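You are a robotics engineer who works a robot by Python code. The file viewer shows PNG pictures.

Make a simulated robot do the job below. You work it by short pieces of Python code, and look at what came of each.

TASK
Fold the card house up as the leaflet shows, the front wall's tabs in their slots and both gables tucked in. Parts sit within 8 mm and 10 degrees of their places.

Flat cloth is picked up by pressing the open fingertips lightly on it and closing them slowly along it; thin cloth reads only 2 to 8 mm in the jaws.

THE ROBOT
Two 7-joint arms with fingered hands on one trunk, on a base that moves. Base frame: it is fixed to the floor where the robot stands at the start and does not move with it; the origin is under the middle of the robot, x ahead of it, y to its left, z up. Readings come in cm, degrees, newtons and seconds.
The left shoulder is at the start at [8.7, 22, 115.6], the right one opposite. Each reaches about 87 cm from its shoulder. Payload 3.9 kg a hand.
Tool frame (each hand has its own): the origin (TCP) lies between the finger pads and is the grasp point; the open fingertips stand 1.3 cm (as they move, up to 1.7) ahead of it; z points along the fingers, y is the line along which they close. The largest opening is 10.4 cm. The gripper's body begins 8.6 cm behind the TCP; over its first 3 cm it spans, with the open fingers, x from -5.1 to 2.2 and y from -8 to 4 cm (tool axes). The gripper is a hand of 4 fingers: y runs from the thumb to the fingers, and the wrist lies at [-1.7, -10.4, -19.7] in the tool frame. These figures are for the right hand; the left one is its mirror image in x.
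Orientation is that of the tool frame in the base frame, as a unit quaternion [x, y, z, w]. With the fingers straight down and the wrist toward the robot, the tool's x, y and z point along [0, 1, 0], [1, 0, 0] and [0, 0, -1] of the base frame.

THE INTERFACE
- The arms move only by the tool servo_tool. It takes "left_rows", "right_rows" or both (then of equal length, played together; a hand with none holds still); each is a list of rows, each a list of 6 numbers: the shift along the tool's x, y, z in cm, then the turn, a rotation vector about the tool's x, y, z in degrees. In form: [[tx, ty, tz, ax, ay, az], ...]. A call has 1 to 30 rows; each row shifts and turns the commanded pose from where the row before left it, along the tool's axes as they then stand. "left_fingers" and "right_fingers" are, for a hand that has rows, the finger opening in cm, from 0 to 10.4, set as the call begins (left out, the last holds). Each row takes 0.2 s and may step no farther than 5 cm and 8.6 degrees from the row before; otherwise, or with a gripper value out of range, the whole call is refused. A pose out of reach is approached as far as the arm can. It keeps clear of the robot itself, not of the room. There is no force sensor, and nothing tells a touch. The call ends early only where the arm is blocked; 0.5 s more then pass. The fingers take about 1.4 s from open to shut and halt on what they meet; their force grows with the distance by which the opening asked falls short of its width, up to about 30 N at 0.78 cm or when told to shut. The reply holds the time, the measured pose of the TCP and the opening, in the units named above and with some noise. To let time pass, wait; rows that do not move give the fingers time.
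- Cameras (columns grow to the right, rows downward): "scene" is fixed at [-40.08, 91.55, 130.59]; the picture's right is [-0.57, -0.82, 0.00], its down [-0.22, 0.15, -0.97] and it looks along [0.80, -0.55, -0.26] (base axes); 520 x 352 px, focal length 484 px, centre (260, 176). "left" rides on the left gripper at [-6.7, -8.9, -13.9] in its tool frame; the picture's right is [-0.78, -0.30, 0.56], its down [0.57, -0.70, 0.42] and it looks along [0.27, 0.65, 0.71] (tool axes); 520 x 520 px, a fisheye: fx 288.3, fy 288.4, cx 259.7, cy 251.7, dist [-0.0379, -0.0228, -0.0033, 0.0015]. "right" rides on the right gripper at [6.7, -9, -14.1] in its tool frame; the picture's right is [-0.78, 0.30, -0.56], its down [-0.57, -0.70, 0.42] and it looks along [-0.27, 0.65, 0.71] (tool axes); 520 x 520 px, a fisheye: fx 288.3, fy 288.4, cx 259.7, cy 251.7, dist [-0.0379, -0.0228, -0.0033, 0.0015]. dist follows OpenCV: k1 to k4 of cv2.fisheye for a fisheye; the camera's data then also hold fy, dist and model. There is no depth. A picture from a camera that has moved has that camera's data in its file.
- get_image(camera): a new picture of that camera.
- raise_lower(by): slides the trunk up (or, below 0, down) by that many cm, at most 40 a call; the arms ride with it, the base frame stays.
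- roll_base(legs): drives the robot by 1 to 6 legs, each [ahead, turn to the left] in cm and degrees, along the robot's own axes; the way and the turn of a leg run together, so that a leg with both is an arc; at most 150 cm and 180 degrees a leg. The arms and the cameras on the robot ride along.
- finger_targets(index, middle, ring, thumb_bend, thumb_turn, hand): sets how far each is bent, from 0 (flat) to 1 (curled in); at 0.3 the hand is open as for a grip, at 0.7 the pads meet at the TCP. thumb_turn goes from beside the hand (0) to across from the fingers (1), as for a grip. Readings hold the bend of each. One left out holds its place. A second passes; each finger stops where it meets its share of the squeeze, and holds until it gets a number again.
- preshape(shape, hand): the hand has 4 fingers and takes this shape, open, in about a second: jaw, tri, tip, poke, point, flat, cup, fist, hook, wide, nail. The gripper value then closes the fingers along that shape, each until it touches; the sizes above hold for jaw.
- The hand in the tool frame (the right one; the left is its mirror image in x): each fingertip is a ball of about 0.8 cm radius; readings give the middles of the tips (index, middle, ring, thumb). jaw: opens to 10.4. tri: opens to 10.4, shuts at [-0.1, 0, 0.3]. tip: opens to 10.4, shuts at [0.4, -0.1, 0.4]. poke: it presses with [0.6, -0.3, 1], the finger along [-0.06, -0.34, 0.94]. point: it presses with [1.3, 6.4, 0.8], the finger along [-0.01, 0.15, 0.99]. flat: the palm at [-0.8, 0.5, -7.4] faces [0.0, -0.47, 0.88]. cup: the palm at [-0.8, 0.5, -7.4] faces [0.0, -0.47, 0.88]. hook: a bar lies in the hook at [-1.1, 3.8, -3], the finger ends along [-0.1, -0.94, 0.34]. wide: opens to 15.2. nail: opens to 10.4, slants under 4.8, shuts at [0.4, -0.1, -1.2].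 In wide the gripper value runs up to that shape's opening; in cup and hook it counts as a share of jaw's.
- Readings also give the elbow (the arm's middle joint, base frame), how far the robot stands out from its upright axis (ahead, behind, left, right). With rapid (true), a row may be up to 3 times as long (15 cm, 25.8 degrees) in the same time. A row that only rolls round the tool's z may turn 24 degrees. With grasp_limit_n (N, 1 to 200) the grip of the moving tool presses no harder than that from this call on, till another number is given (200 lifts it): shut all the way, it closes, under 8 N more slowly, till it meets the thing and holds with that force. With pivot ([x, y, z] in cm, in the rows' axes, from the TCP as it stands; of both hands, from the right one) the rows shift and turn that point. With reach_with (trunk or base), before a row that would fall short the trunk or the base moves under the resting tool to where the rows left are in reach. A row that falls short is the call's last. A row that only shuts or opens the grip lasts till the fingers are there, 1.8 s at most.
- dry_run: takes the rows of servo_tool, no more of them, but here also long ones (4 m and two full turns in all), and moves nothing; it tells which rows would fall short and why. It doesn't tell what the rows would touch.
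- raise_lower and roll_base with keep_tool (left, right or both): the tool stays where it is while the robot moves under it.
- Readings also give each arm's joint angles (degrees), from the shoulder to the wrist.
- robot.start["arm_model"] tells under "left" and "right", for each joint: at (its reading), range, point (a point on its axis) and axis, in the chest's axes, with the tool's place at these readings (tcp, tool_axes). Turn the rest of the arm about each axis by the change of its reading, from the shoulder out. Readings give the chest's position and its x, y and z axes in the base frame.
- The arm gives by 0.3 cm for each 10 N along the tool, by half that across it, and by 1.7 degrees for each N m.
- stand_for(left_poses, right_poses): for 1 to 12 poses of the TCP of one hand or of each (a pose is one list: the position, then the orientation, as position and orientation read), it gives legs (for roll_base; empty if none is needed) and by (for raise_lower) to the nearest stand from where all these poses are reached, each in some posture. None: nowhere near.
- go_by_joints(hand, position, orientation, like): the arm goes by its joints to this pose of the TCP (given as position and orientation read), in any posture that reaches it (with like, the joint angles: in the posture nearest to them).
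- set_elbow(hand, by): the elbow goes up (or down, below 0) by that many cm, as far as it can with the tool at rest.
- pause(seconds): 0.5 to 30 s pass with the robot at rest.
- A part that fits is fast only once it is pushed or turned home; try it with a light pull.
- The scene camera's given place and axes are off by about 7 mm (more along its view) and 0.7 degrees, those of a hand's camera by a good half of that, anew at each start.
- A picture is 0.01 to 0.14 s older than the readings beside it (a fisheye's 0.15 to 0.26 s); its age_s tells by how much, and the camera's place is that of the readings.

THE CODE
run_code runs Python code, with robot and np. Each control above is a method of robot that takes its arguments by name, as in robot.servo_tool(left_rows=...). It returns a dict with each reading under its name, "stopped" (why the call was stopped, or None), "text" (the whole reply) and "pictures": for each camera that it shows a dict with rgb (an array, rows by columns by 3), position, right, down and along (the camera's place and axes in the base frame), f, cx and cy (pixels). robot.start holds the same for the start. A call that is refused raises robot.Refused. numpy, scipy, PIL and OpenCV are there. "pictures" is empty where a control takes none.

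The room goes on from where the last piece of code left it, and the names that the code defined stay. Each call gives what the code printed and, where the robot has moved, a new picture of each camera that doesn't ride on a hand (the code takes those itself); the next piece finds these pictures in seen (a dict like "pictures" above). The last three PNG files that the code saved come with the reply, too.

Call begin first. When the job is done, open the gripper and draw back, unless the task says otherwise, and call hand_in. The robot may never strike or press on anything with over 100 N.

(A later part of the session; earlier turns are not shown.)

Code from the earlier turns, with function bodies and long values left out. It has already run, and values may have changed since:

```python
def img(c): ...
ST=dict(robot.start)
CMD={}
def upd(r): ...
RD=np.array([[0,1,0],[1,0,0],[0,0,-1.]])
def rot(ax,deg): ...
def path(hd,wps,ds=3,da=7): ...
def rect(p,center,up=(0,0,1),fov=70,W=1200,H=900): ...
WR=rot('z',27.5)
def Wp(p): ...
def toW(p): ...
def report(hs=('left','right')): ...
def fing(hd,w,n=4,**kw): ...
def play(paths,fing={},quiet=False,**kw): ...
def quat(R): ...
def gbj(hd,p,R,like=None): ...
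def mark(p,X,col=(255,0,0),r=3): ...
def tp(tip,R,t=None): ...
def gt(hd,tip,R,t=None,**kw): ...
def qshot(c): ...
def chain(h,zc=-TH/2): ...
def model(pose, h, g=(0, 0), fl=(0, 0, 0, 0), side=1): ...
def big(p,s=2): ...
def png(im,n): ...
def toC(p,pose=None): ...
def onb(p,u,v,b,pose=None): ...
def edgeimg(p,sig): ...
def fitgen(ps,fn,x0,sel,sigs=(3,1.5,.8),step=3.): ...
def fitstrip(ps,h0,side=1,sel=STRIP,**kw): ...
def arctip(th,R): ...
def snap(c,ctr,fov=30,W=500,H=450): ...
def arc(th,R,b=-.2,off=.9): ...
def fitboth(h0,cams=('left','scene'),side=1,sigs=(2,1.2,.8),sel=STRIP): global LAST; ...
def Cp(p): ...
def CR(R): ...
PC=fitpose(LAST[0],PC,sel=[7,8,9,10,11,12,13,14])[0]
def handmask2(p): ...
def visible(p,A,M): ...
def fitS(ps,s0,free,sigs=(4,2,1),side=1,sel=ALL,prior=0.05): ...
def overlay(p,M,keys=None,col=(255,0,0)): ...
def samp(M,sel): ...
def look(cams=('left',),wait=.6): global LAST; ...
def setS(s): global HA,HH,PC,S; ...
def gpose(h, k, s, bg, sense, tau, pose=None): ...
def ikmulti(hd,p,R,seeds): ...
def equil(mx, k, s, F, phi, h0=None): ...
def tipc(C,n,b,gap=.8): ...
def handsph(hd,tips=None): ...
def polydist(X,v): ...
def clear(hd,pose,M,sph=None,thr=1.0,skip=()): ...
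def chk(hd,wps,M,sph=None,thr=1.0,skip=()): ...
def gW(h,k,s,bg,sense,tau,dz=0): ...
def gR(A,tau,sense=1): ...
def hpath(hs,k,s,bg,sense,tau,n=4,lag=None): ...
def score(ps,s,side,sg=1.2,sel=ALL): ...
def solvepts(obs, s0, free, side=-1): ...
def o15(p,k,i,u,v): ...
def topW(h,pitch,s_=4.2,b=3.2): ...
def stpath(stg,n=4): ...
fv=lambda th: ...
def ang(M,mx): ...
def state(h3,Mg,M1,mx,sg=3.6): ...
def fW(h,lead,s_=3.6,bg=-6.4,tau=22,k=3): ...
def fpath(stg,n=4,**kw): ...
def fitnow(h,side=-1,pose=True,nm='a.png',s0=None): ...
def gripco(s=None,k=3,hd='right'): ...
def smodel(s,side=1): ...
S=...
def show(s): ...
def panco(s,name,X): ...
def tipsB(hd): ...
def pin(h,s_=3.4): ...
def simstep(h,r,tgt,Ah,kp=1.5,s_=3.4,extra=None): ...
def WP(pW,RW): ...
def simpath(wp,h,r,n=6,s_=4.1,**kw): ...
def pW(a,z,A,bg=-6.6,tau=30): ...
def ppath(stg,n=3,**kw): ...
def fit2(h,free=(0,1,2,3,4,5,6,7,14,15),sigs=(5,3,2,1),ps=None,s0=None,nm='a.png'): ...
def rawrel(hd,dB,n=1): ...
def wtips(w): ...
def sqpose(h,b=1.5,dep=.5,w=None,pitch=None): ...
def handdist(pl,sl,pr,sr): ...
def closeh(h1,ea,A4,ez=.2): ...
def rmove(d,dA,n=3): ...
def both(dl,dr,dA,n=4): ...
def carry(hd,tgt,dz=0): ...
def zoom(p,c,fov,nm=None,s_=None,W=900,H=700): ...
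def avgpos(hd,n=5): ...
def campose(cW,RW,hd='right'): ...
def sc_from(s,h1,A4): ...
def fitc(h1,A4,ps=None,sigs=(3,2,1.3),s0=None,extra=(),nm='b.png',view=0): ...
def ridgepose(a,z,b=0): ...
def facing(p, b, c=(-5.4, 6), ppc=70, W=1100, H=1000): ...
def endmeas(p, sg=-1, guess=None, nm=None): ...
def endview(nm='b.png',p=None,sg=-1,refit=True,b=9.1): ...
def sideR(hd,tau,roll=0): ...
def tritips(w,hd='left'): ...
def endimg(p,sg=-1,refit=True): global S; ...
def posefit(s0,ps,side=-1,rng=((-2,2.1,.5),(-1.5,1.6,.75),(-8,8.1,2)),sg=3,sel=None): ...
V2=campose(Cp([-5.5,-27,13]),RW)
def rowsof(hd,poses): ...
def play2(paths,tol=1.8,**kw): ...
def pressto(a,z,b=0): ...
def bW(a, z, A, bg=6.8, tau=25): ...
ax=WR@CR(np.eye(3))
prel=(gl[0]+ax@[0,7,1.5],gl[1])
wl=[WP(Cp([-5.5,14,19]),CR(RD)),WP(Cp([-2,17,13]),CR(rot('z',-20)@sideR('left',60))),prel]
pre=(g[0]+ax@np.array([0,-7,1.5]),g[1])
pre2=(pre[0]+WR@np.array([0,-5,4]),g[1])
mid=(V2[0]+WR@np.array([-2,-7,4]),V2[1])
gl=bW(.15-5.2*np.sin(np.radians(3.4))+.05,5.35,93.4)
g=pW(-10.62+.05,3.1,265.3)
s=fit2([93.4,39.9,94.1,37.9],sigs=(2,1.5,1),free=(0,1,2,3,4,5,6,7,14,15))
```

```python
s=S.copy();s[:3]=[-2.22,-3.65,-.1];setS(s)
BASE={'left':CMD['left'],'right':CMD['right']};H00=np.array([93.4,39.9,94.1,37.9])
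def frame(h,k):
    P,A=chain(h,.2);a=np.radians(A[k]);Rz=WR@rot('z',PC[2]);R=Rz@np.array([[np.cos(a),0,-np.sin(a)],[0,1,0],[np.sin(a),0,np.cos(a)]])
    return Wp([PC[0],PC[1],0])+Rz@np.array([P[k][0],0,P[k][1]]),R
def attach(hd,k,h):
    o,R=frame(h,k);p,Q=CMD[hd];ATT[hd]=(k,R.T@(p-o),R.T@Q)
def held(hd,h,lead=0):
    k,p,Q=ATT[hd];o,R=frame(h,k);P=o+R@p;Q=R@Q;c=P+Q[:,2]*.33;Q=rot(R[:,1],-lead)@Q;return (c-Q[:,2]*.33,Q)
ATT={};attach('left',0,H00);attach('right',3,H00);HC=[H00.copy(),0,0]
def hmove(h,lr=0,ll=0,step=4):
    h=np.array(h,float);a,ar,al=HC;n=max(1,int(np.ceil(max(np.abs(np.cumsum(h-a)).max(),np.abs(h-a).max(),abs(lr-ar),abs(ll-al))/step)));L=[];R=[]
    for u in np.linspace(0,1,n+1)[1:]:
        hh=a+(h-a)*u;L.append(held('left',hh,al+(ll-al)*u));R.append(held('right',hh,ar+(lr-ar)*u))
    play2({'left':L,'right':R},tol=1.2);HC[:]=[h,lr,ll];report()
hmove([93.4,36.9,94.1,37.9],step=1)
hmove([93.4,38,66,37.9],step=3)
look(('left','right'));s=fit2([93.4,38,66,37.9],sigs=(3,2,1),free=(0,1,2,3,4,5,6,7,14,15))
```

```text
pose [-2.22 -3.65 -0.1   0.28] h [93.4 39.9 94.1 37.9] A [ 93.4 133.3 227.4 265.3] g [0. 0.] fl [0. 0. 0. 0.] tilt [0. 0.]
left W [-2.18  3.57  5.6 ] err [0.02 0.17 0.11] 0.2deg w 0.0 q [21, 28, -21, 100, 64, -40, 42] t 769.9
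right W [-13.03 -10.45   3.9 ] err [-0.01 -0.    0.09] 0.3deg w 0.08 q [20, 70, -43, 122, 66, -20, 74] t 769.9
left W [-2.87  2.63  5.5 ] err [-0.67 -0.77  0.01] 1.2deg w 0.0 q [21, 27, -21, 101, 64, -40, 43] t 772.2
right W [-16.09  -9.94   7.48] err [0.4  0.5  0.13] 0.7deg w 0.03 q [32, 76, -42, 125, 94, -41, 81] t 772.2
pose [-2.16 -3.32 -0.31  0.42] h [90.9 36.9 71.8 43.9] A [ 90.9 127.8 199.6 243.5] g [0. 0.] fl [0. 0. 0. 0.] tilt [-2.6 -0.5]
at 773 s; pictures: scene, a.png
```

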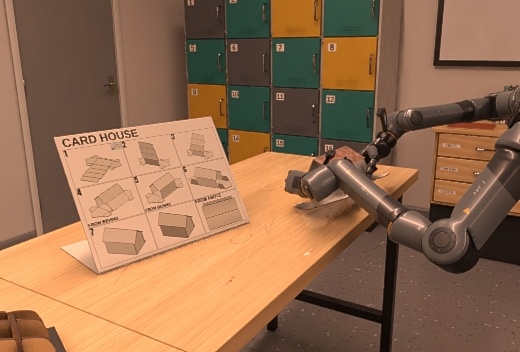

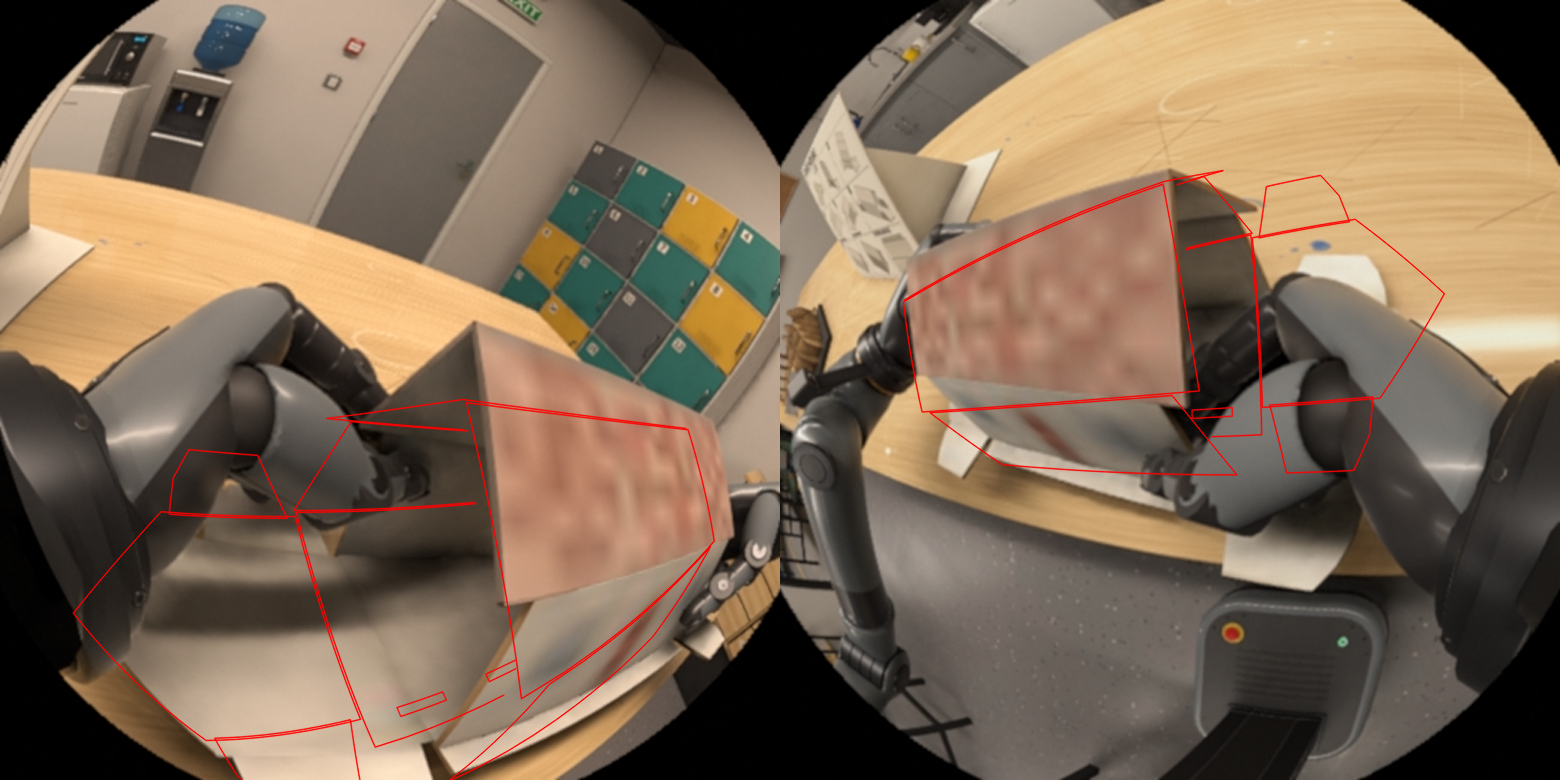

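```python
sc=qshot('scene');png(rect(sc,Wp([-9,-3,6]),fov=18,W=900,H=700)['rgb'],'c.png');TEN=LAST
hmove([93.4,36.9,94.1,37.9],step=4)
hmove(H00,step=1.5)
look(('left','right'));s=posefit(S,LAST,rng=((-1,1.1,.5),(-1,1.1,.5),(-6,6.1,2)));s=fit2(H00,sigs=(2,1),free=(0,1,2,3,14,15),s0=s)
print(panco(s,'back',tipsB('left')),panco(s,'front',tipsB('right')))
```

```text
left W [-2.08  3.69  5.54] err [0.12 0.29 0.05] 0.5deg w 0.0 q [21, 28, -20, 100, 64, -40, 42] t 775.0
right W [-13.08 -10.52   3.88] err [-0.06 -0.08  0.07] 0.2deg w 0.02 q [21, 71, -44, 122, 65, -19, 75] t 775.0
left W [-2.04  3.83  5.56] err [0.16 0.42 0.07] 0.5deg w 0.0 q [21, 28, -20, 100, 64, -40, 42] t 775.9
right W [-12.79 -10.36   3.2 ] err [ 0.04  0.09 -0.06] 0.0deg w 0.02 q [19, 69, -44, 122, 61, -17, 74] t 775.9
pose [-2.66 -3.92  0.02  0.25] h [93.4 39.9 94.1 37.9] A [ 93.4 133.3 227.4 265.3] g [0. 0.] fl [0. 0. 0. 0.] tilt [ 1.8 -1.3]
[[ 6.19  7.23 -1.02]
 [ 4.55  7.9  -0.97]
 [ 5.75 14.64 -0.19]
 [ 5.63  7.28  0.38]] [[  3.85  -5.82   0.73]
 [  5.38  -6.77   0.58]
 [  3.78 -13.66  -0.35]
 [  4.37  -6.39  -0.6 ]]
at 776 s; pictures: scene, c.png, a.png
```

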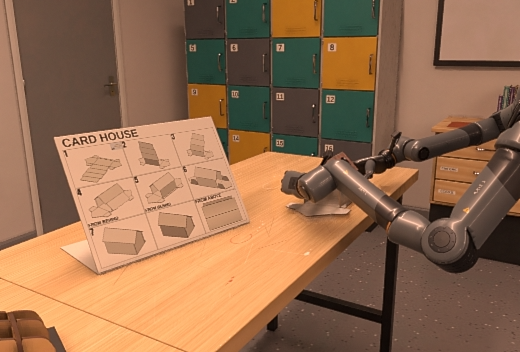

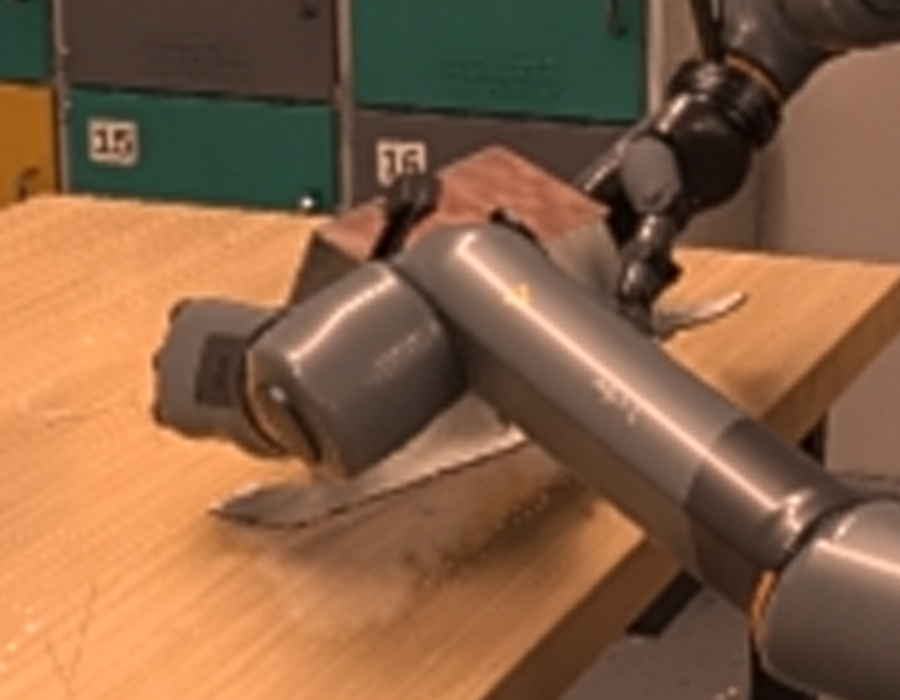

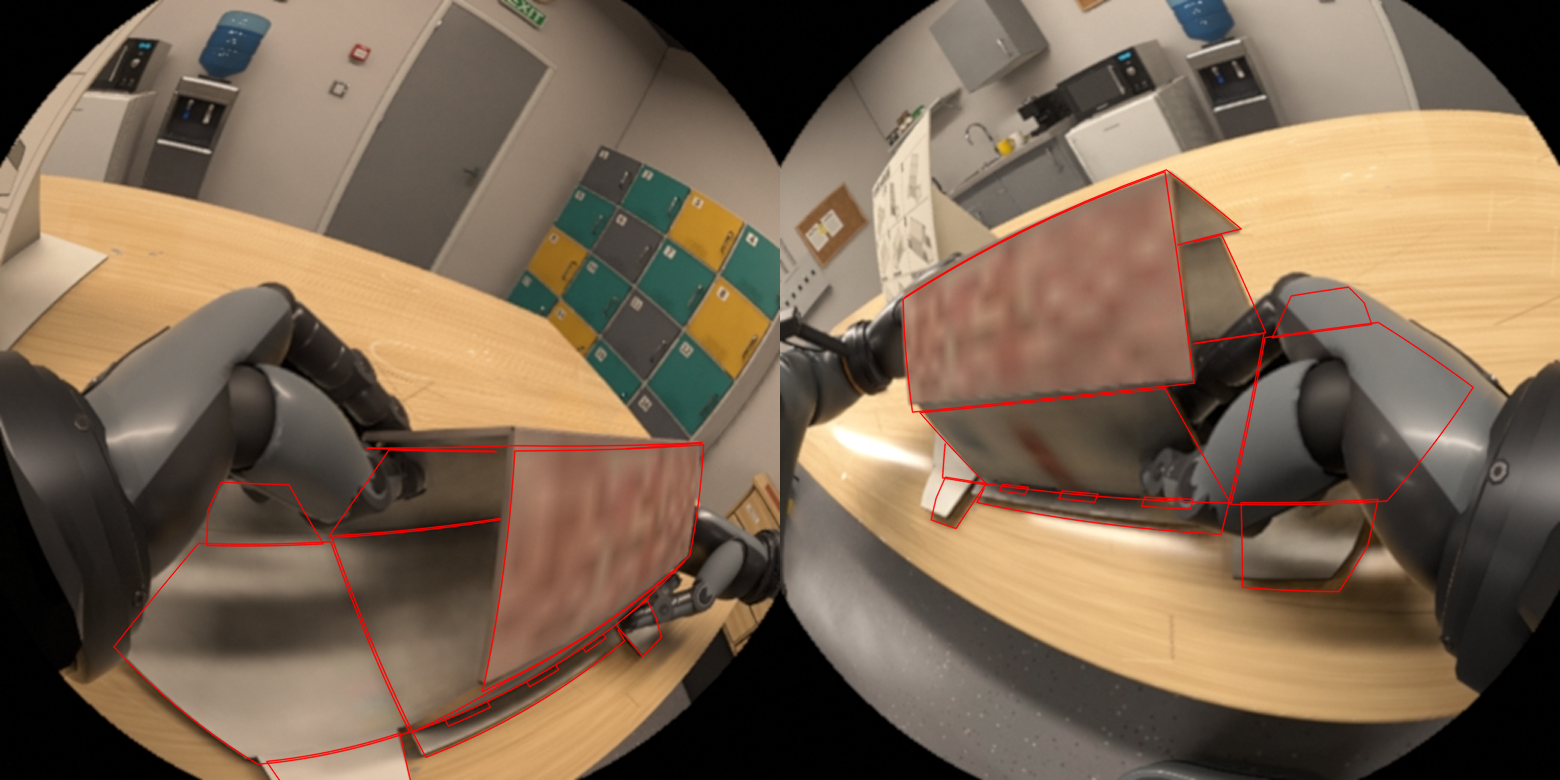

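```python
fing('left',3.0,5);fing('right',3.0,5)
look(('left','right'));s=posefit(S,LAST,rng=((-1,1.1,.5),(-1,1.1,.5),(-6,6.1,2)));s=fit2(H00,sigs=(2,1),free=(0,1,2,4,5,6,7,8,9,10,11,12,13),s0=s);report()
png(np.hstack([zoom(LAST[0],[-10.9,7,.6],40),zoom(LAST[1],[-10.9,0,.6],40)]),'b.png')
```

```text
pose [-2.55 -3.47  0.    0.28] h [91.2 43.7 92.4 36.5] A [ 91.2 134.9 227.4 263.9] g [2. 5.] fl [-7.  6. 12.  3.] tilt [0. 0.]
left W [-2.22  3.39  5.5 ] err [-0.01 -0.02  0.01] 0.2deg w 2.94 q [21, 28, -21, 100, 64, -40, 42] t 781.8
right W [-12.76 -10.26   3.16] err [ 0.07  0.18 -0.1 ] 0.2deg w 2.87 q [19, 69, -44, 122, 61, -18, 75] t 781.8
at 782 s; pictures: scene, a.png, b.png
```

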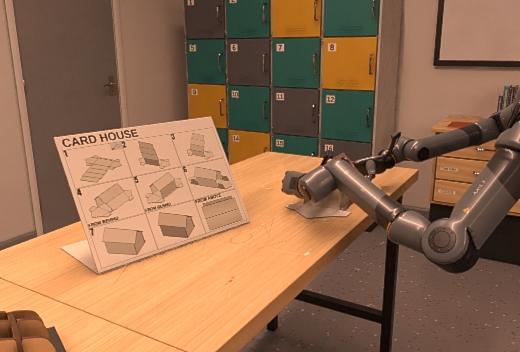

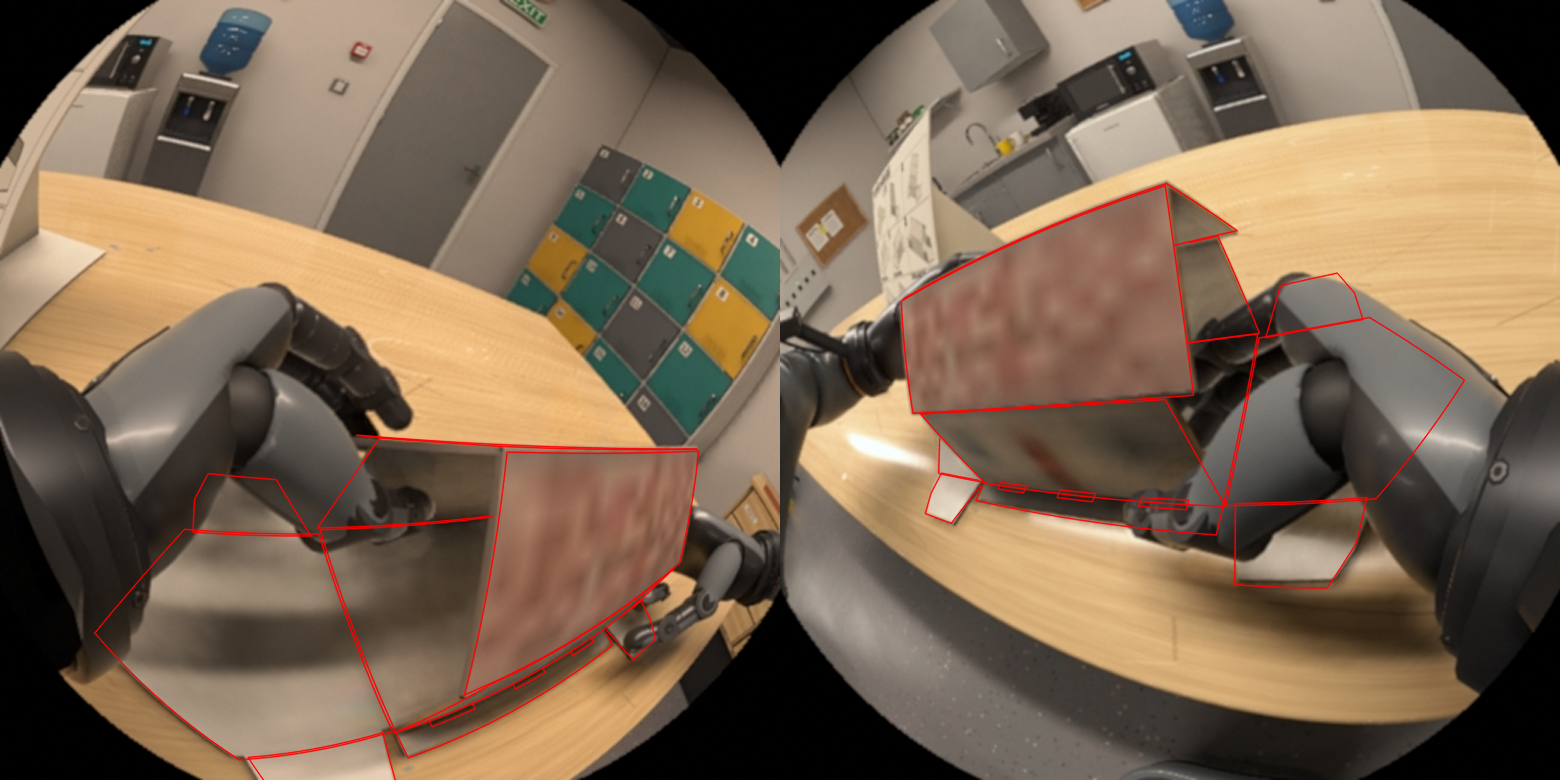

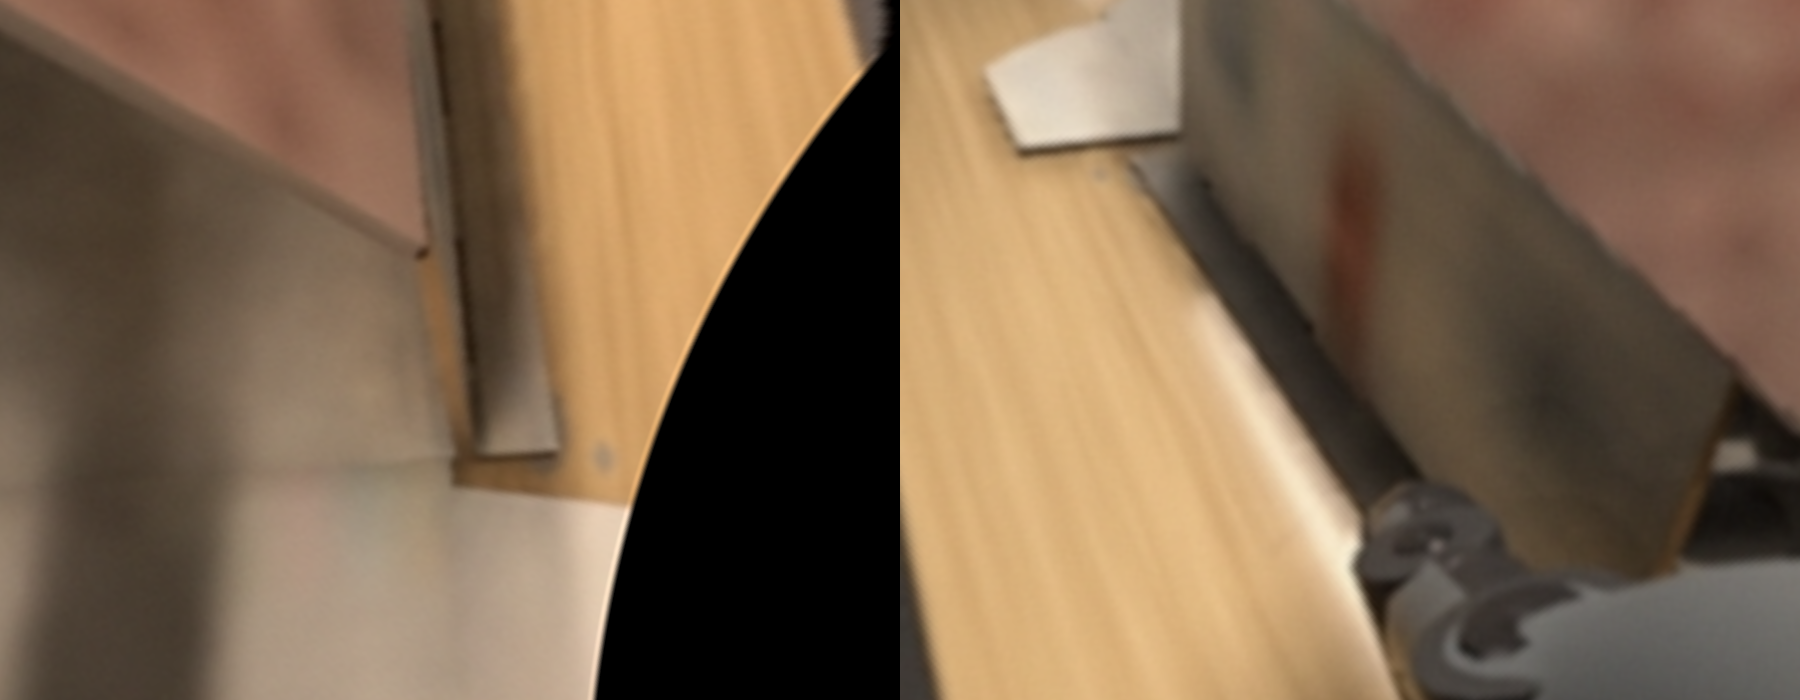

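```python
s0=S.copy();s0[:3]=s[:3];setS(s0)
gl=bW(.15-5.2*np.sin(np.radians(3.4))+.05,5.35,93.4);g=pW(-10.62+.05,3.1,265.3)
play({'left':path('left',[gl],ds=.5),'right':path('right',[g],ds=.5)}) if len(path('left',[gl],ds=.5))==len(path('right',[g],ds=.5)) else (play({'left':path('left',[gl],ds=.5)}),play({'right':path('right',[g],ds=.5)}))
fing('left',0,6,grasp_limit_n=30)
gl2=bW(.15-5.2*np.sin(np.radians(3.4))+.05,5.1,100.4);play({'left':path('left',[gl2],ds=.2,da=2)})
fing('right',0,6,grasp_limit_n=30)
look(('left','right'));B4=LAST
for i in range(4): rmove([0,0,.25],0)
look(('left','right'));report()
png(np.vstack([np.hstack([zoom(L[0],[-8,8,.6],50,W=800,H=550),zoom(L[1],[-10.9,0,.6],40,W=800,H=550)]) for L in (B4,LAST)]),'b.png')
s=fit2(H00,sigs=(2,1.5,1),free=(0,1,2,3,4,5,6,7,14,15));print(pin(np.diff(np.r_[0,s[4:8]]),4.3))
```

```text
pose [-2.55 -3.47  0.    0.28] h [93.4 39.9 94.1 37.9] A [ 93.4 133.3 227.4 265.3] g [0. 0.] fl [0. 0. 0. 0.] tilt [0. 0.]
left W [-2.72  3.77  5.48] err [-0.05  0.14 -0.01] 0.5deg w 2.94 q [20, 28, -20, 102, 63, -40, 43] t 782.5
right W [-13.09 -10.23   3.2 ] err [ 0.02  0.13 -0.06] 0.4deg w 2.87 q [20, 69, -44, 122, 62, -17, 74] t 783.0
left W [-2.72  3.78  5.45] err [-0.03  0.16  0.21] 0.4deg w 0.0 q [18, 28, -20, 102, 65, -34, 35] t 786.6
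right W [-13.1  -10.18   3.52] err [0.01 0.18 0.01] 0.4deg w 0.0 q [20, 70, -44, 122, 62, -17, 74] t 790.0
right W [-13.08 -10.21   3.73] err [ 0.03  0.15 -0.03] 0.4deg w 0.0 q [20, 70, -44, 122, 62, -18, 74] t 790.4
right W [-13.02 -10.22   4.04] err [0.09 0.14 0.03] 0.2deg w 0.0 q [20, 70, -43, 123, 62, -18, 74] t 791.0
right W [-13.2  -10.28   4.17] err [-0.09  0.08 -0.09] 0.2deg w 0.0 q [20, 70, -43, 123, 62, -18, 75] t 791.5
left W [-2.72  3.8   5.44] err [-0.04  0.17  0.2 ] 0.4deg w 0.0 q [18, 28, -20, 102, 65, -34, 35] t 792.1
right W [-13.18 -10.27   4.17] err [-0.07  0.08 -0.09] 0.2deg w 0.0 q [20, 70, -43, 123, 62, -18, 75] t 792.1
pose [-2.75 -3.18 -0.14  0.3 ] h [92.1 38.4 91.9 39.7] A [ 92.1 130.6 222.4 262.1] g [0. 0.] fl [0. 0. 0. 0.] tilt [1.4 0.1]
(array([-10.65,   3.47]), np.float64(262.12601654790575), array([-11.04,   0.68]))
at 792 s; pictures: scene, b.png, a.png
```

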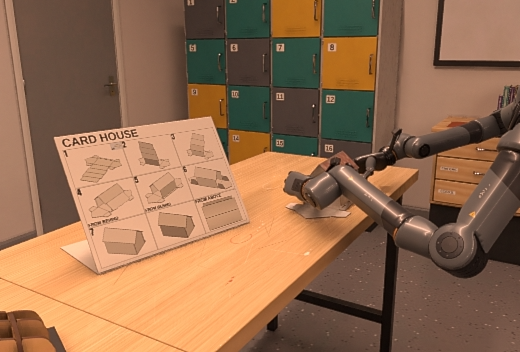

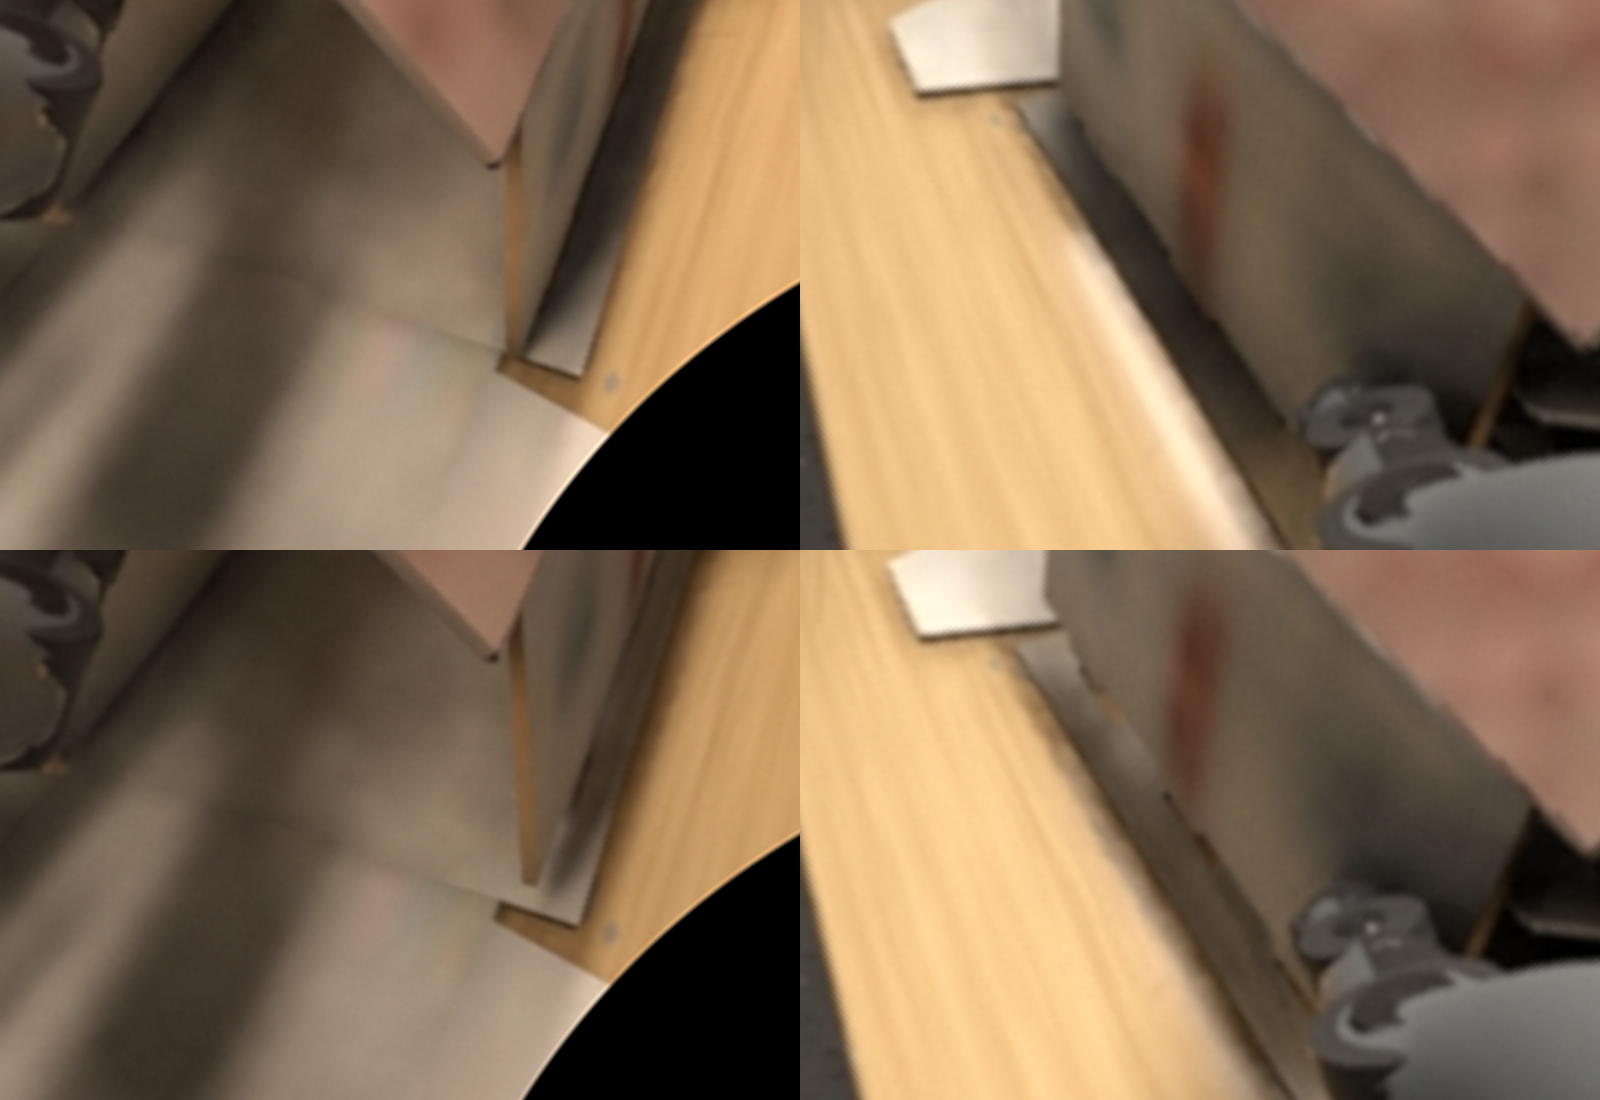

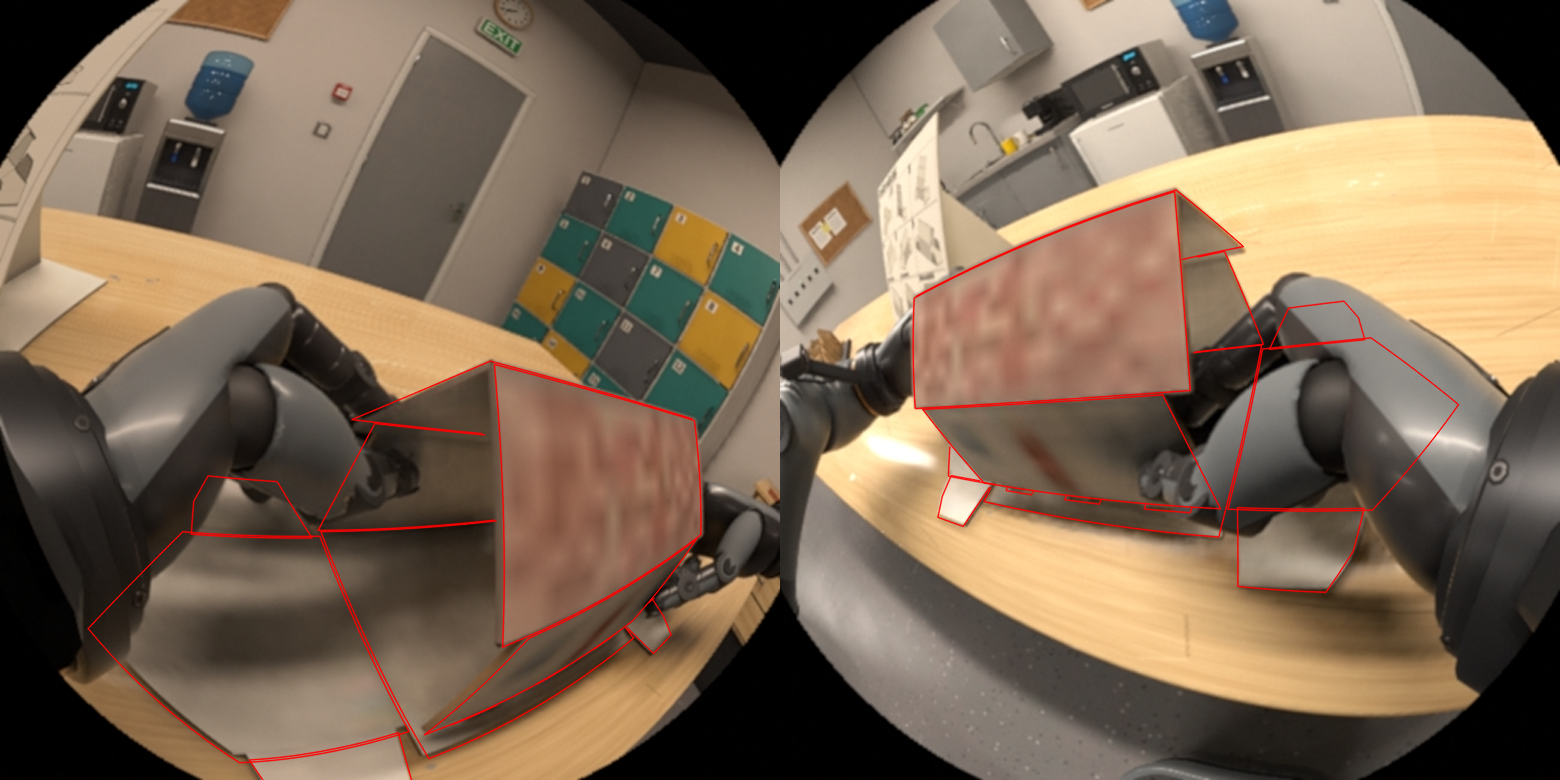

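```python
H1_=np.array([93.4,35.3,94.1,37.9]);attach('left',0,H1_);attach('right',3,H1_);HC[:]=[H1_.copy(),0,0]
hmove([93.4,36,84,37.9],ll=-3,step=3)
hmove([93.4,38,72,37.9],ll=-4,step=3)
look(('left','right'));s=fit2([93.4,38,74,37.9],sigs=(3,2,1),free=(0,1,2,3,4,5,6,7,14,15))
```

```text
left W [-2.73  3.81  5.45] err [-0.05  0.18  0.21] 0.4deg w 0.0 q [18, 28, -20, 102, 64, -36, 39] t 793.4
right W [-14.47 -10.27   5.35] err [0.02 0.09 0.08] 0.4deg w 0.0 q [25, 75, -45, 126, 74, -23, 76] t 793.4
left W [-2.78  3.76  5.44] err [-0.1   0.13  0.2 ] 0.3deg w 0.0 q [19, 28, -20, 102, 64, -37, 40] t 794.7
right W [-15.94 -10.13   6.43] err [-0.08  0.22 -0.03] 0.3deg w 0.0 q [29, 78, -44, 127, 87, -31, 77] t 794.7
pose [-2.49 -3.23 -0.24  0.28] h [93.6 35.  74.7 35.5] A [ 93.6 128.6 203.3 238.8] g [0. 0.] fl [0. 0. 0. 0.] tilt [-0.6 -0.2]
at 795 s; pictures: scene, a.png
```

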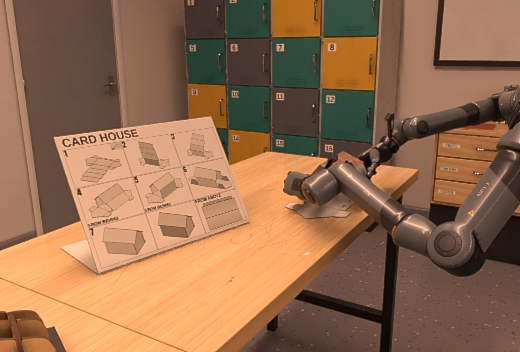

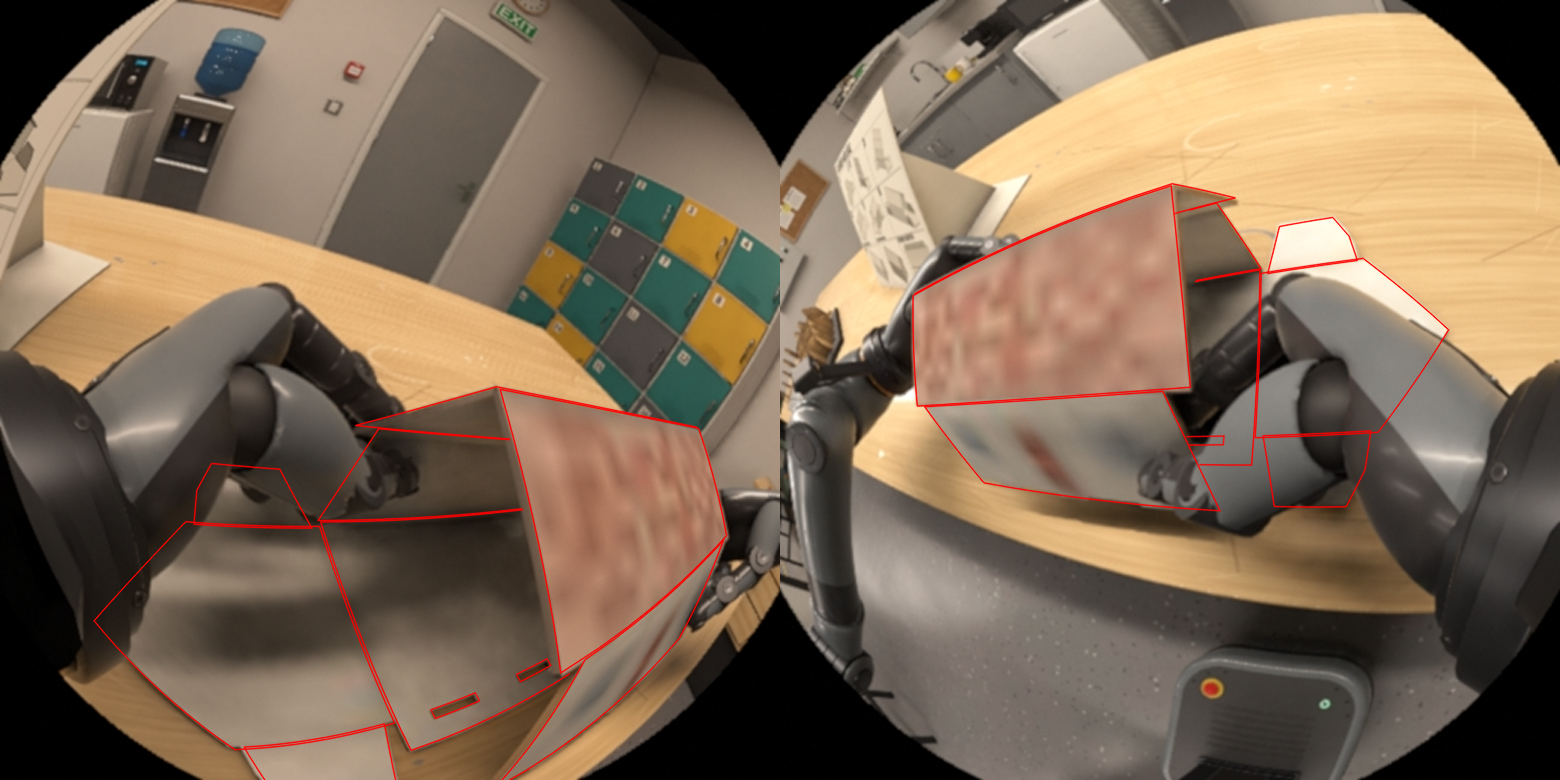

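```python
hmove([93.4,42,55,40],ll=-4,step=4)
look(('left','right'));s=fit2([93.4,39,57,38],sigs=(3,2,1),free=(0,1,2,3,4,5,6,7,14,15),nm='b.png',s0=s)
hmove([93.4,38,82,38],ll=-4,step=4)
fing('right',4.0,6)
look(('left','right'),wait=1.5);s=fit2([93.4,38,82,38],sigs=(3,2,1),free=(0,1,2,3,4,5,6,7,14,15),s0=s);print(panco(s,'front',tipsB('right')),pin(np.diff(np.r_[0,s[4:8]]),4.3))
```

```text
left W [-2.82  3.74  5.43] err [-0.14  0.12  0.19] 0.5deg w 0.0 q [19, 28, -20, 102, 64, -37, 40] t 796.5
right W [-17.16 -10.28   8.05] err [ 0.11  0.08 -0.  ] 0.2deg w 0.0 q [33, 78, -42, 126, 98, -41, 80] t 796.5
pose [-2.54 -3.36 -0.5   0.31] h [93.  37.7 61.3 34.1] A [ 93.  130.7 192.  226.1] g [0. 0.] fl [0. 0. 0. 0.] tilt [-1.2 -0.2]
left W [-2.79  3.74  5.43] err [-0.11  0.11  0.19] 0.3deg w 0.0 q [19, 28, -20, 102, 64, -37, 40] t 798.9
right W [-14.7  -10.24   5.08] err [-0.03  0.12 -0.03] 0.3deg w 0.0 q [25, 75, -45, 126, 74, -23, 76] t 798.9
pose [-2.48 -3.15 -0.48  0.46] h [95.6 36.4 83.3 32.3] A [ 95.6 132.  215.3 247.6] g [0. 0.] fl [0. 0. 0. 0.] tilt [ 0.9 -0.3]
[[  2.72  -6.35   2.97]
 [  4.44  -7.31   3.35]
 [  3.69 -13.42  -0.21]
 [  4.26  -6.94  -2.41]] (array([-12.82,   4.29]), np.float64(247.60329471981115), array([-13.89,   1.7 ]))
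at 803 s; pictures: scene, b.png, a.png
```

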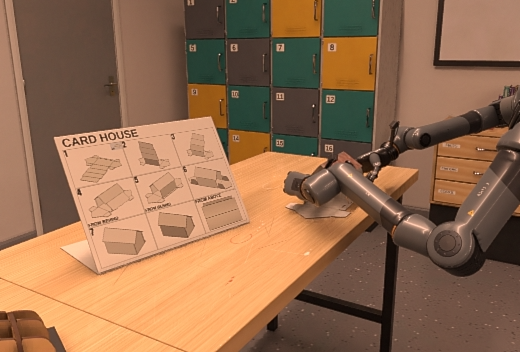

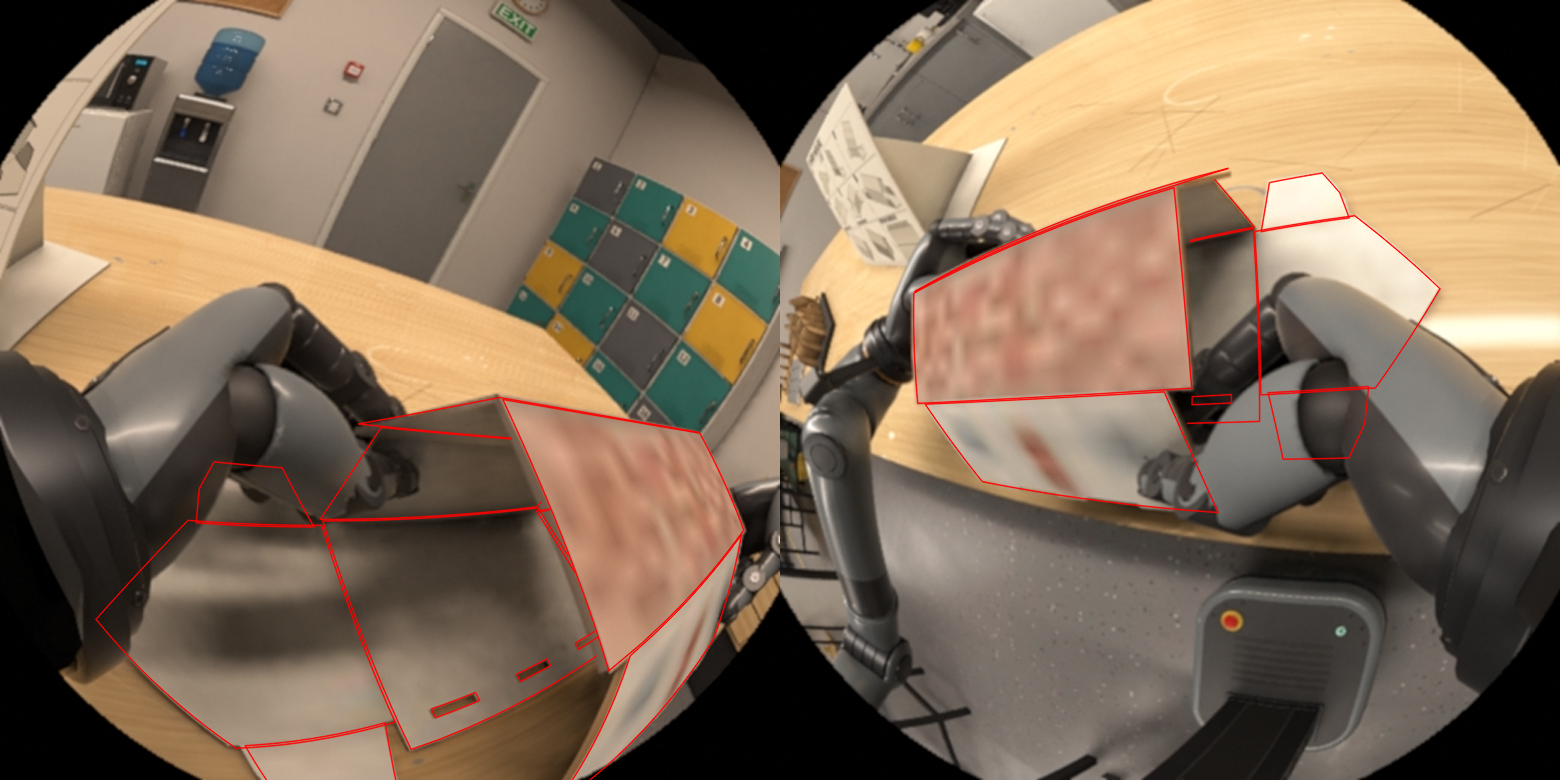

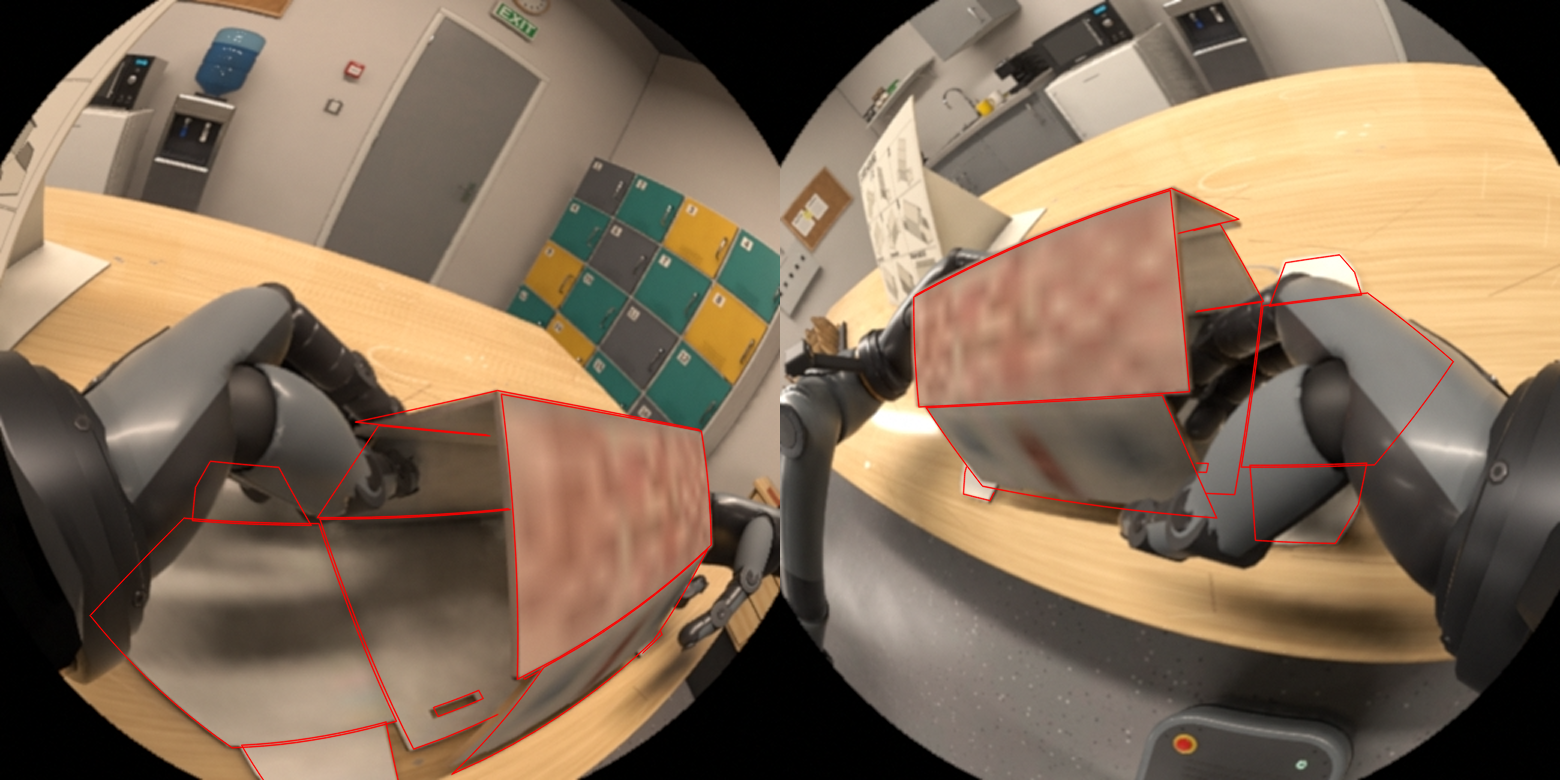

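```python
fing('right',0,6,grasp_limit_n=30)
hmove([93.4,38,82,52],lr=5,ll=-4,step=4)
look(('left','right'));s=fit2([94,37,82,50],sigs=(3,2,1),free=(0,1,2,3,4,5,6,7,14,15),nm='b.png',s0=s)
fing('right',4.0,6)
look(('left','right'),wait=1.5);s=fit2([94,37,82,44],sigs=(3,2,1),free=(0,1,2,3,4,5,6,7,14,15),s0=s);print(panco(s,'front',tipsB('right')),pin(np.diff(np.r_[0,s[4:8]]),4.3))
```

```text
left W [-2.79  3.76  5.43] err [-0.11  0.14  0.19] 0.3deg w 0.0 q [19, 28, -20, 102, 64, -37, 40] t 807.3
right W [-13.88 -10.33   4.96] err [-0.07  0.03  0.02] 0.2deg w 0.0 q [12, 68, -39, 124, 49, -12, 75] t 807.3
pose [-2.44 -3.17 -0.32  0.41] h [91.1 38.2 86.7 41.1] A [ 91.1 129.3 216.1 257.2] g [0. 0.] fl [0. 0. 0. 0.] tilt [0.4 0.4]
pose [-2.54 -3.39 -0.56  0.24] h [94.4 37.5 84.8 35.1] A [ 94.4 132.  216.7 251.8] g [0. 0.] fl [0. 0. 0. 0.] tilt [ 2.5 -0.2]
[[  1.88  -6.26   2.91]
 [  3.49  -7.29   3.68]
 [  3.84 -13.24   0.02]
 [  5.03  -6.8   -1.97]] (array([-12.27,   4.05]), np.float64(251.8075067474174), array([-13.15,   1.39]))
at 812 s; pictures: scene, b.png, a.png
```

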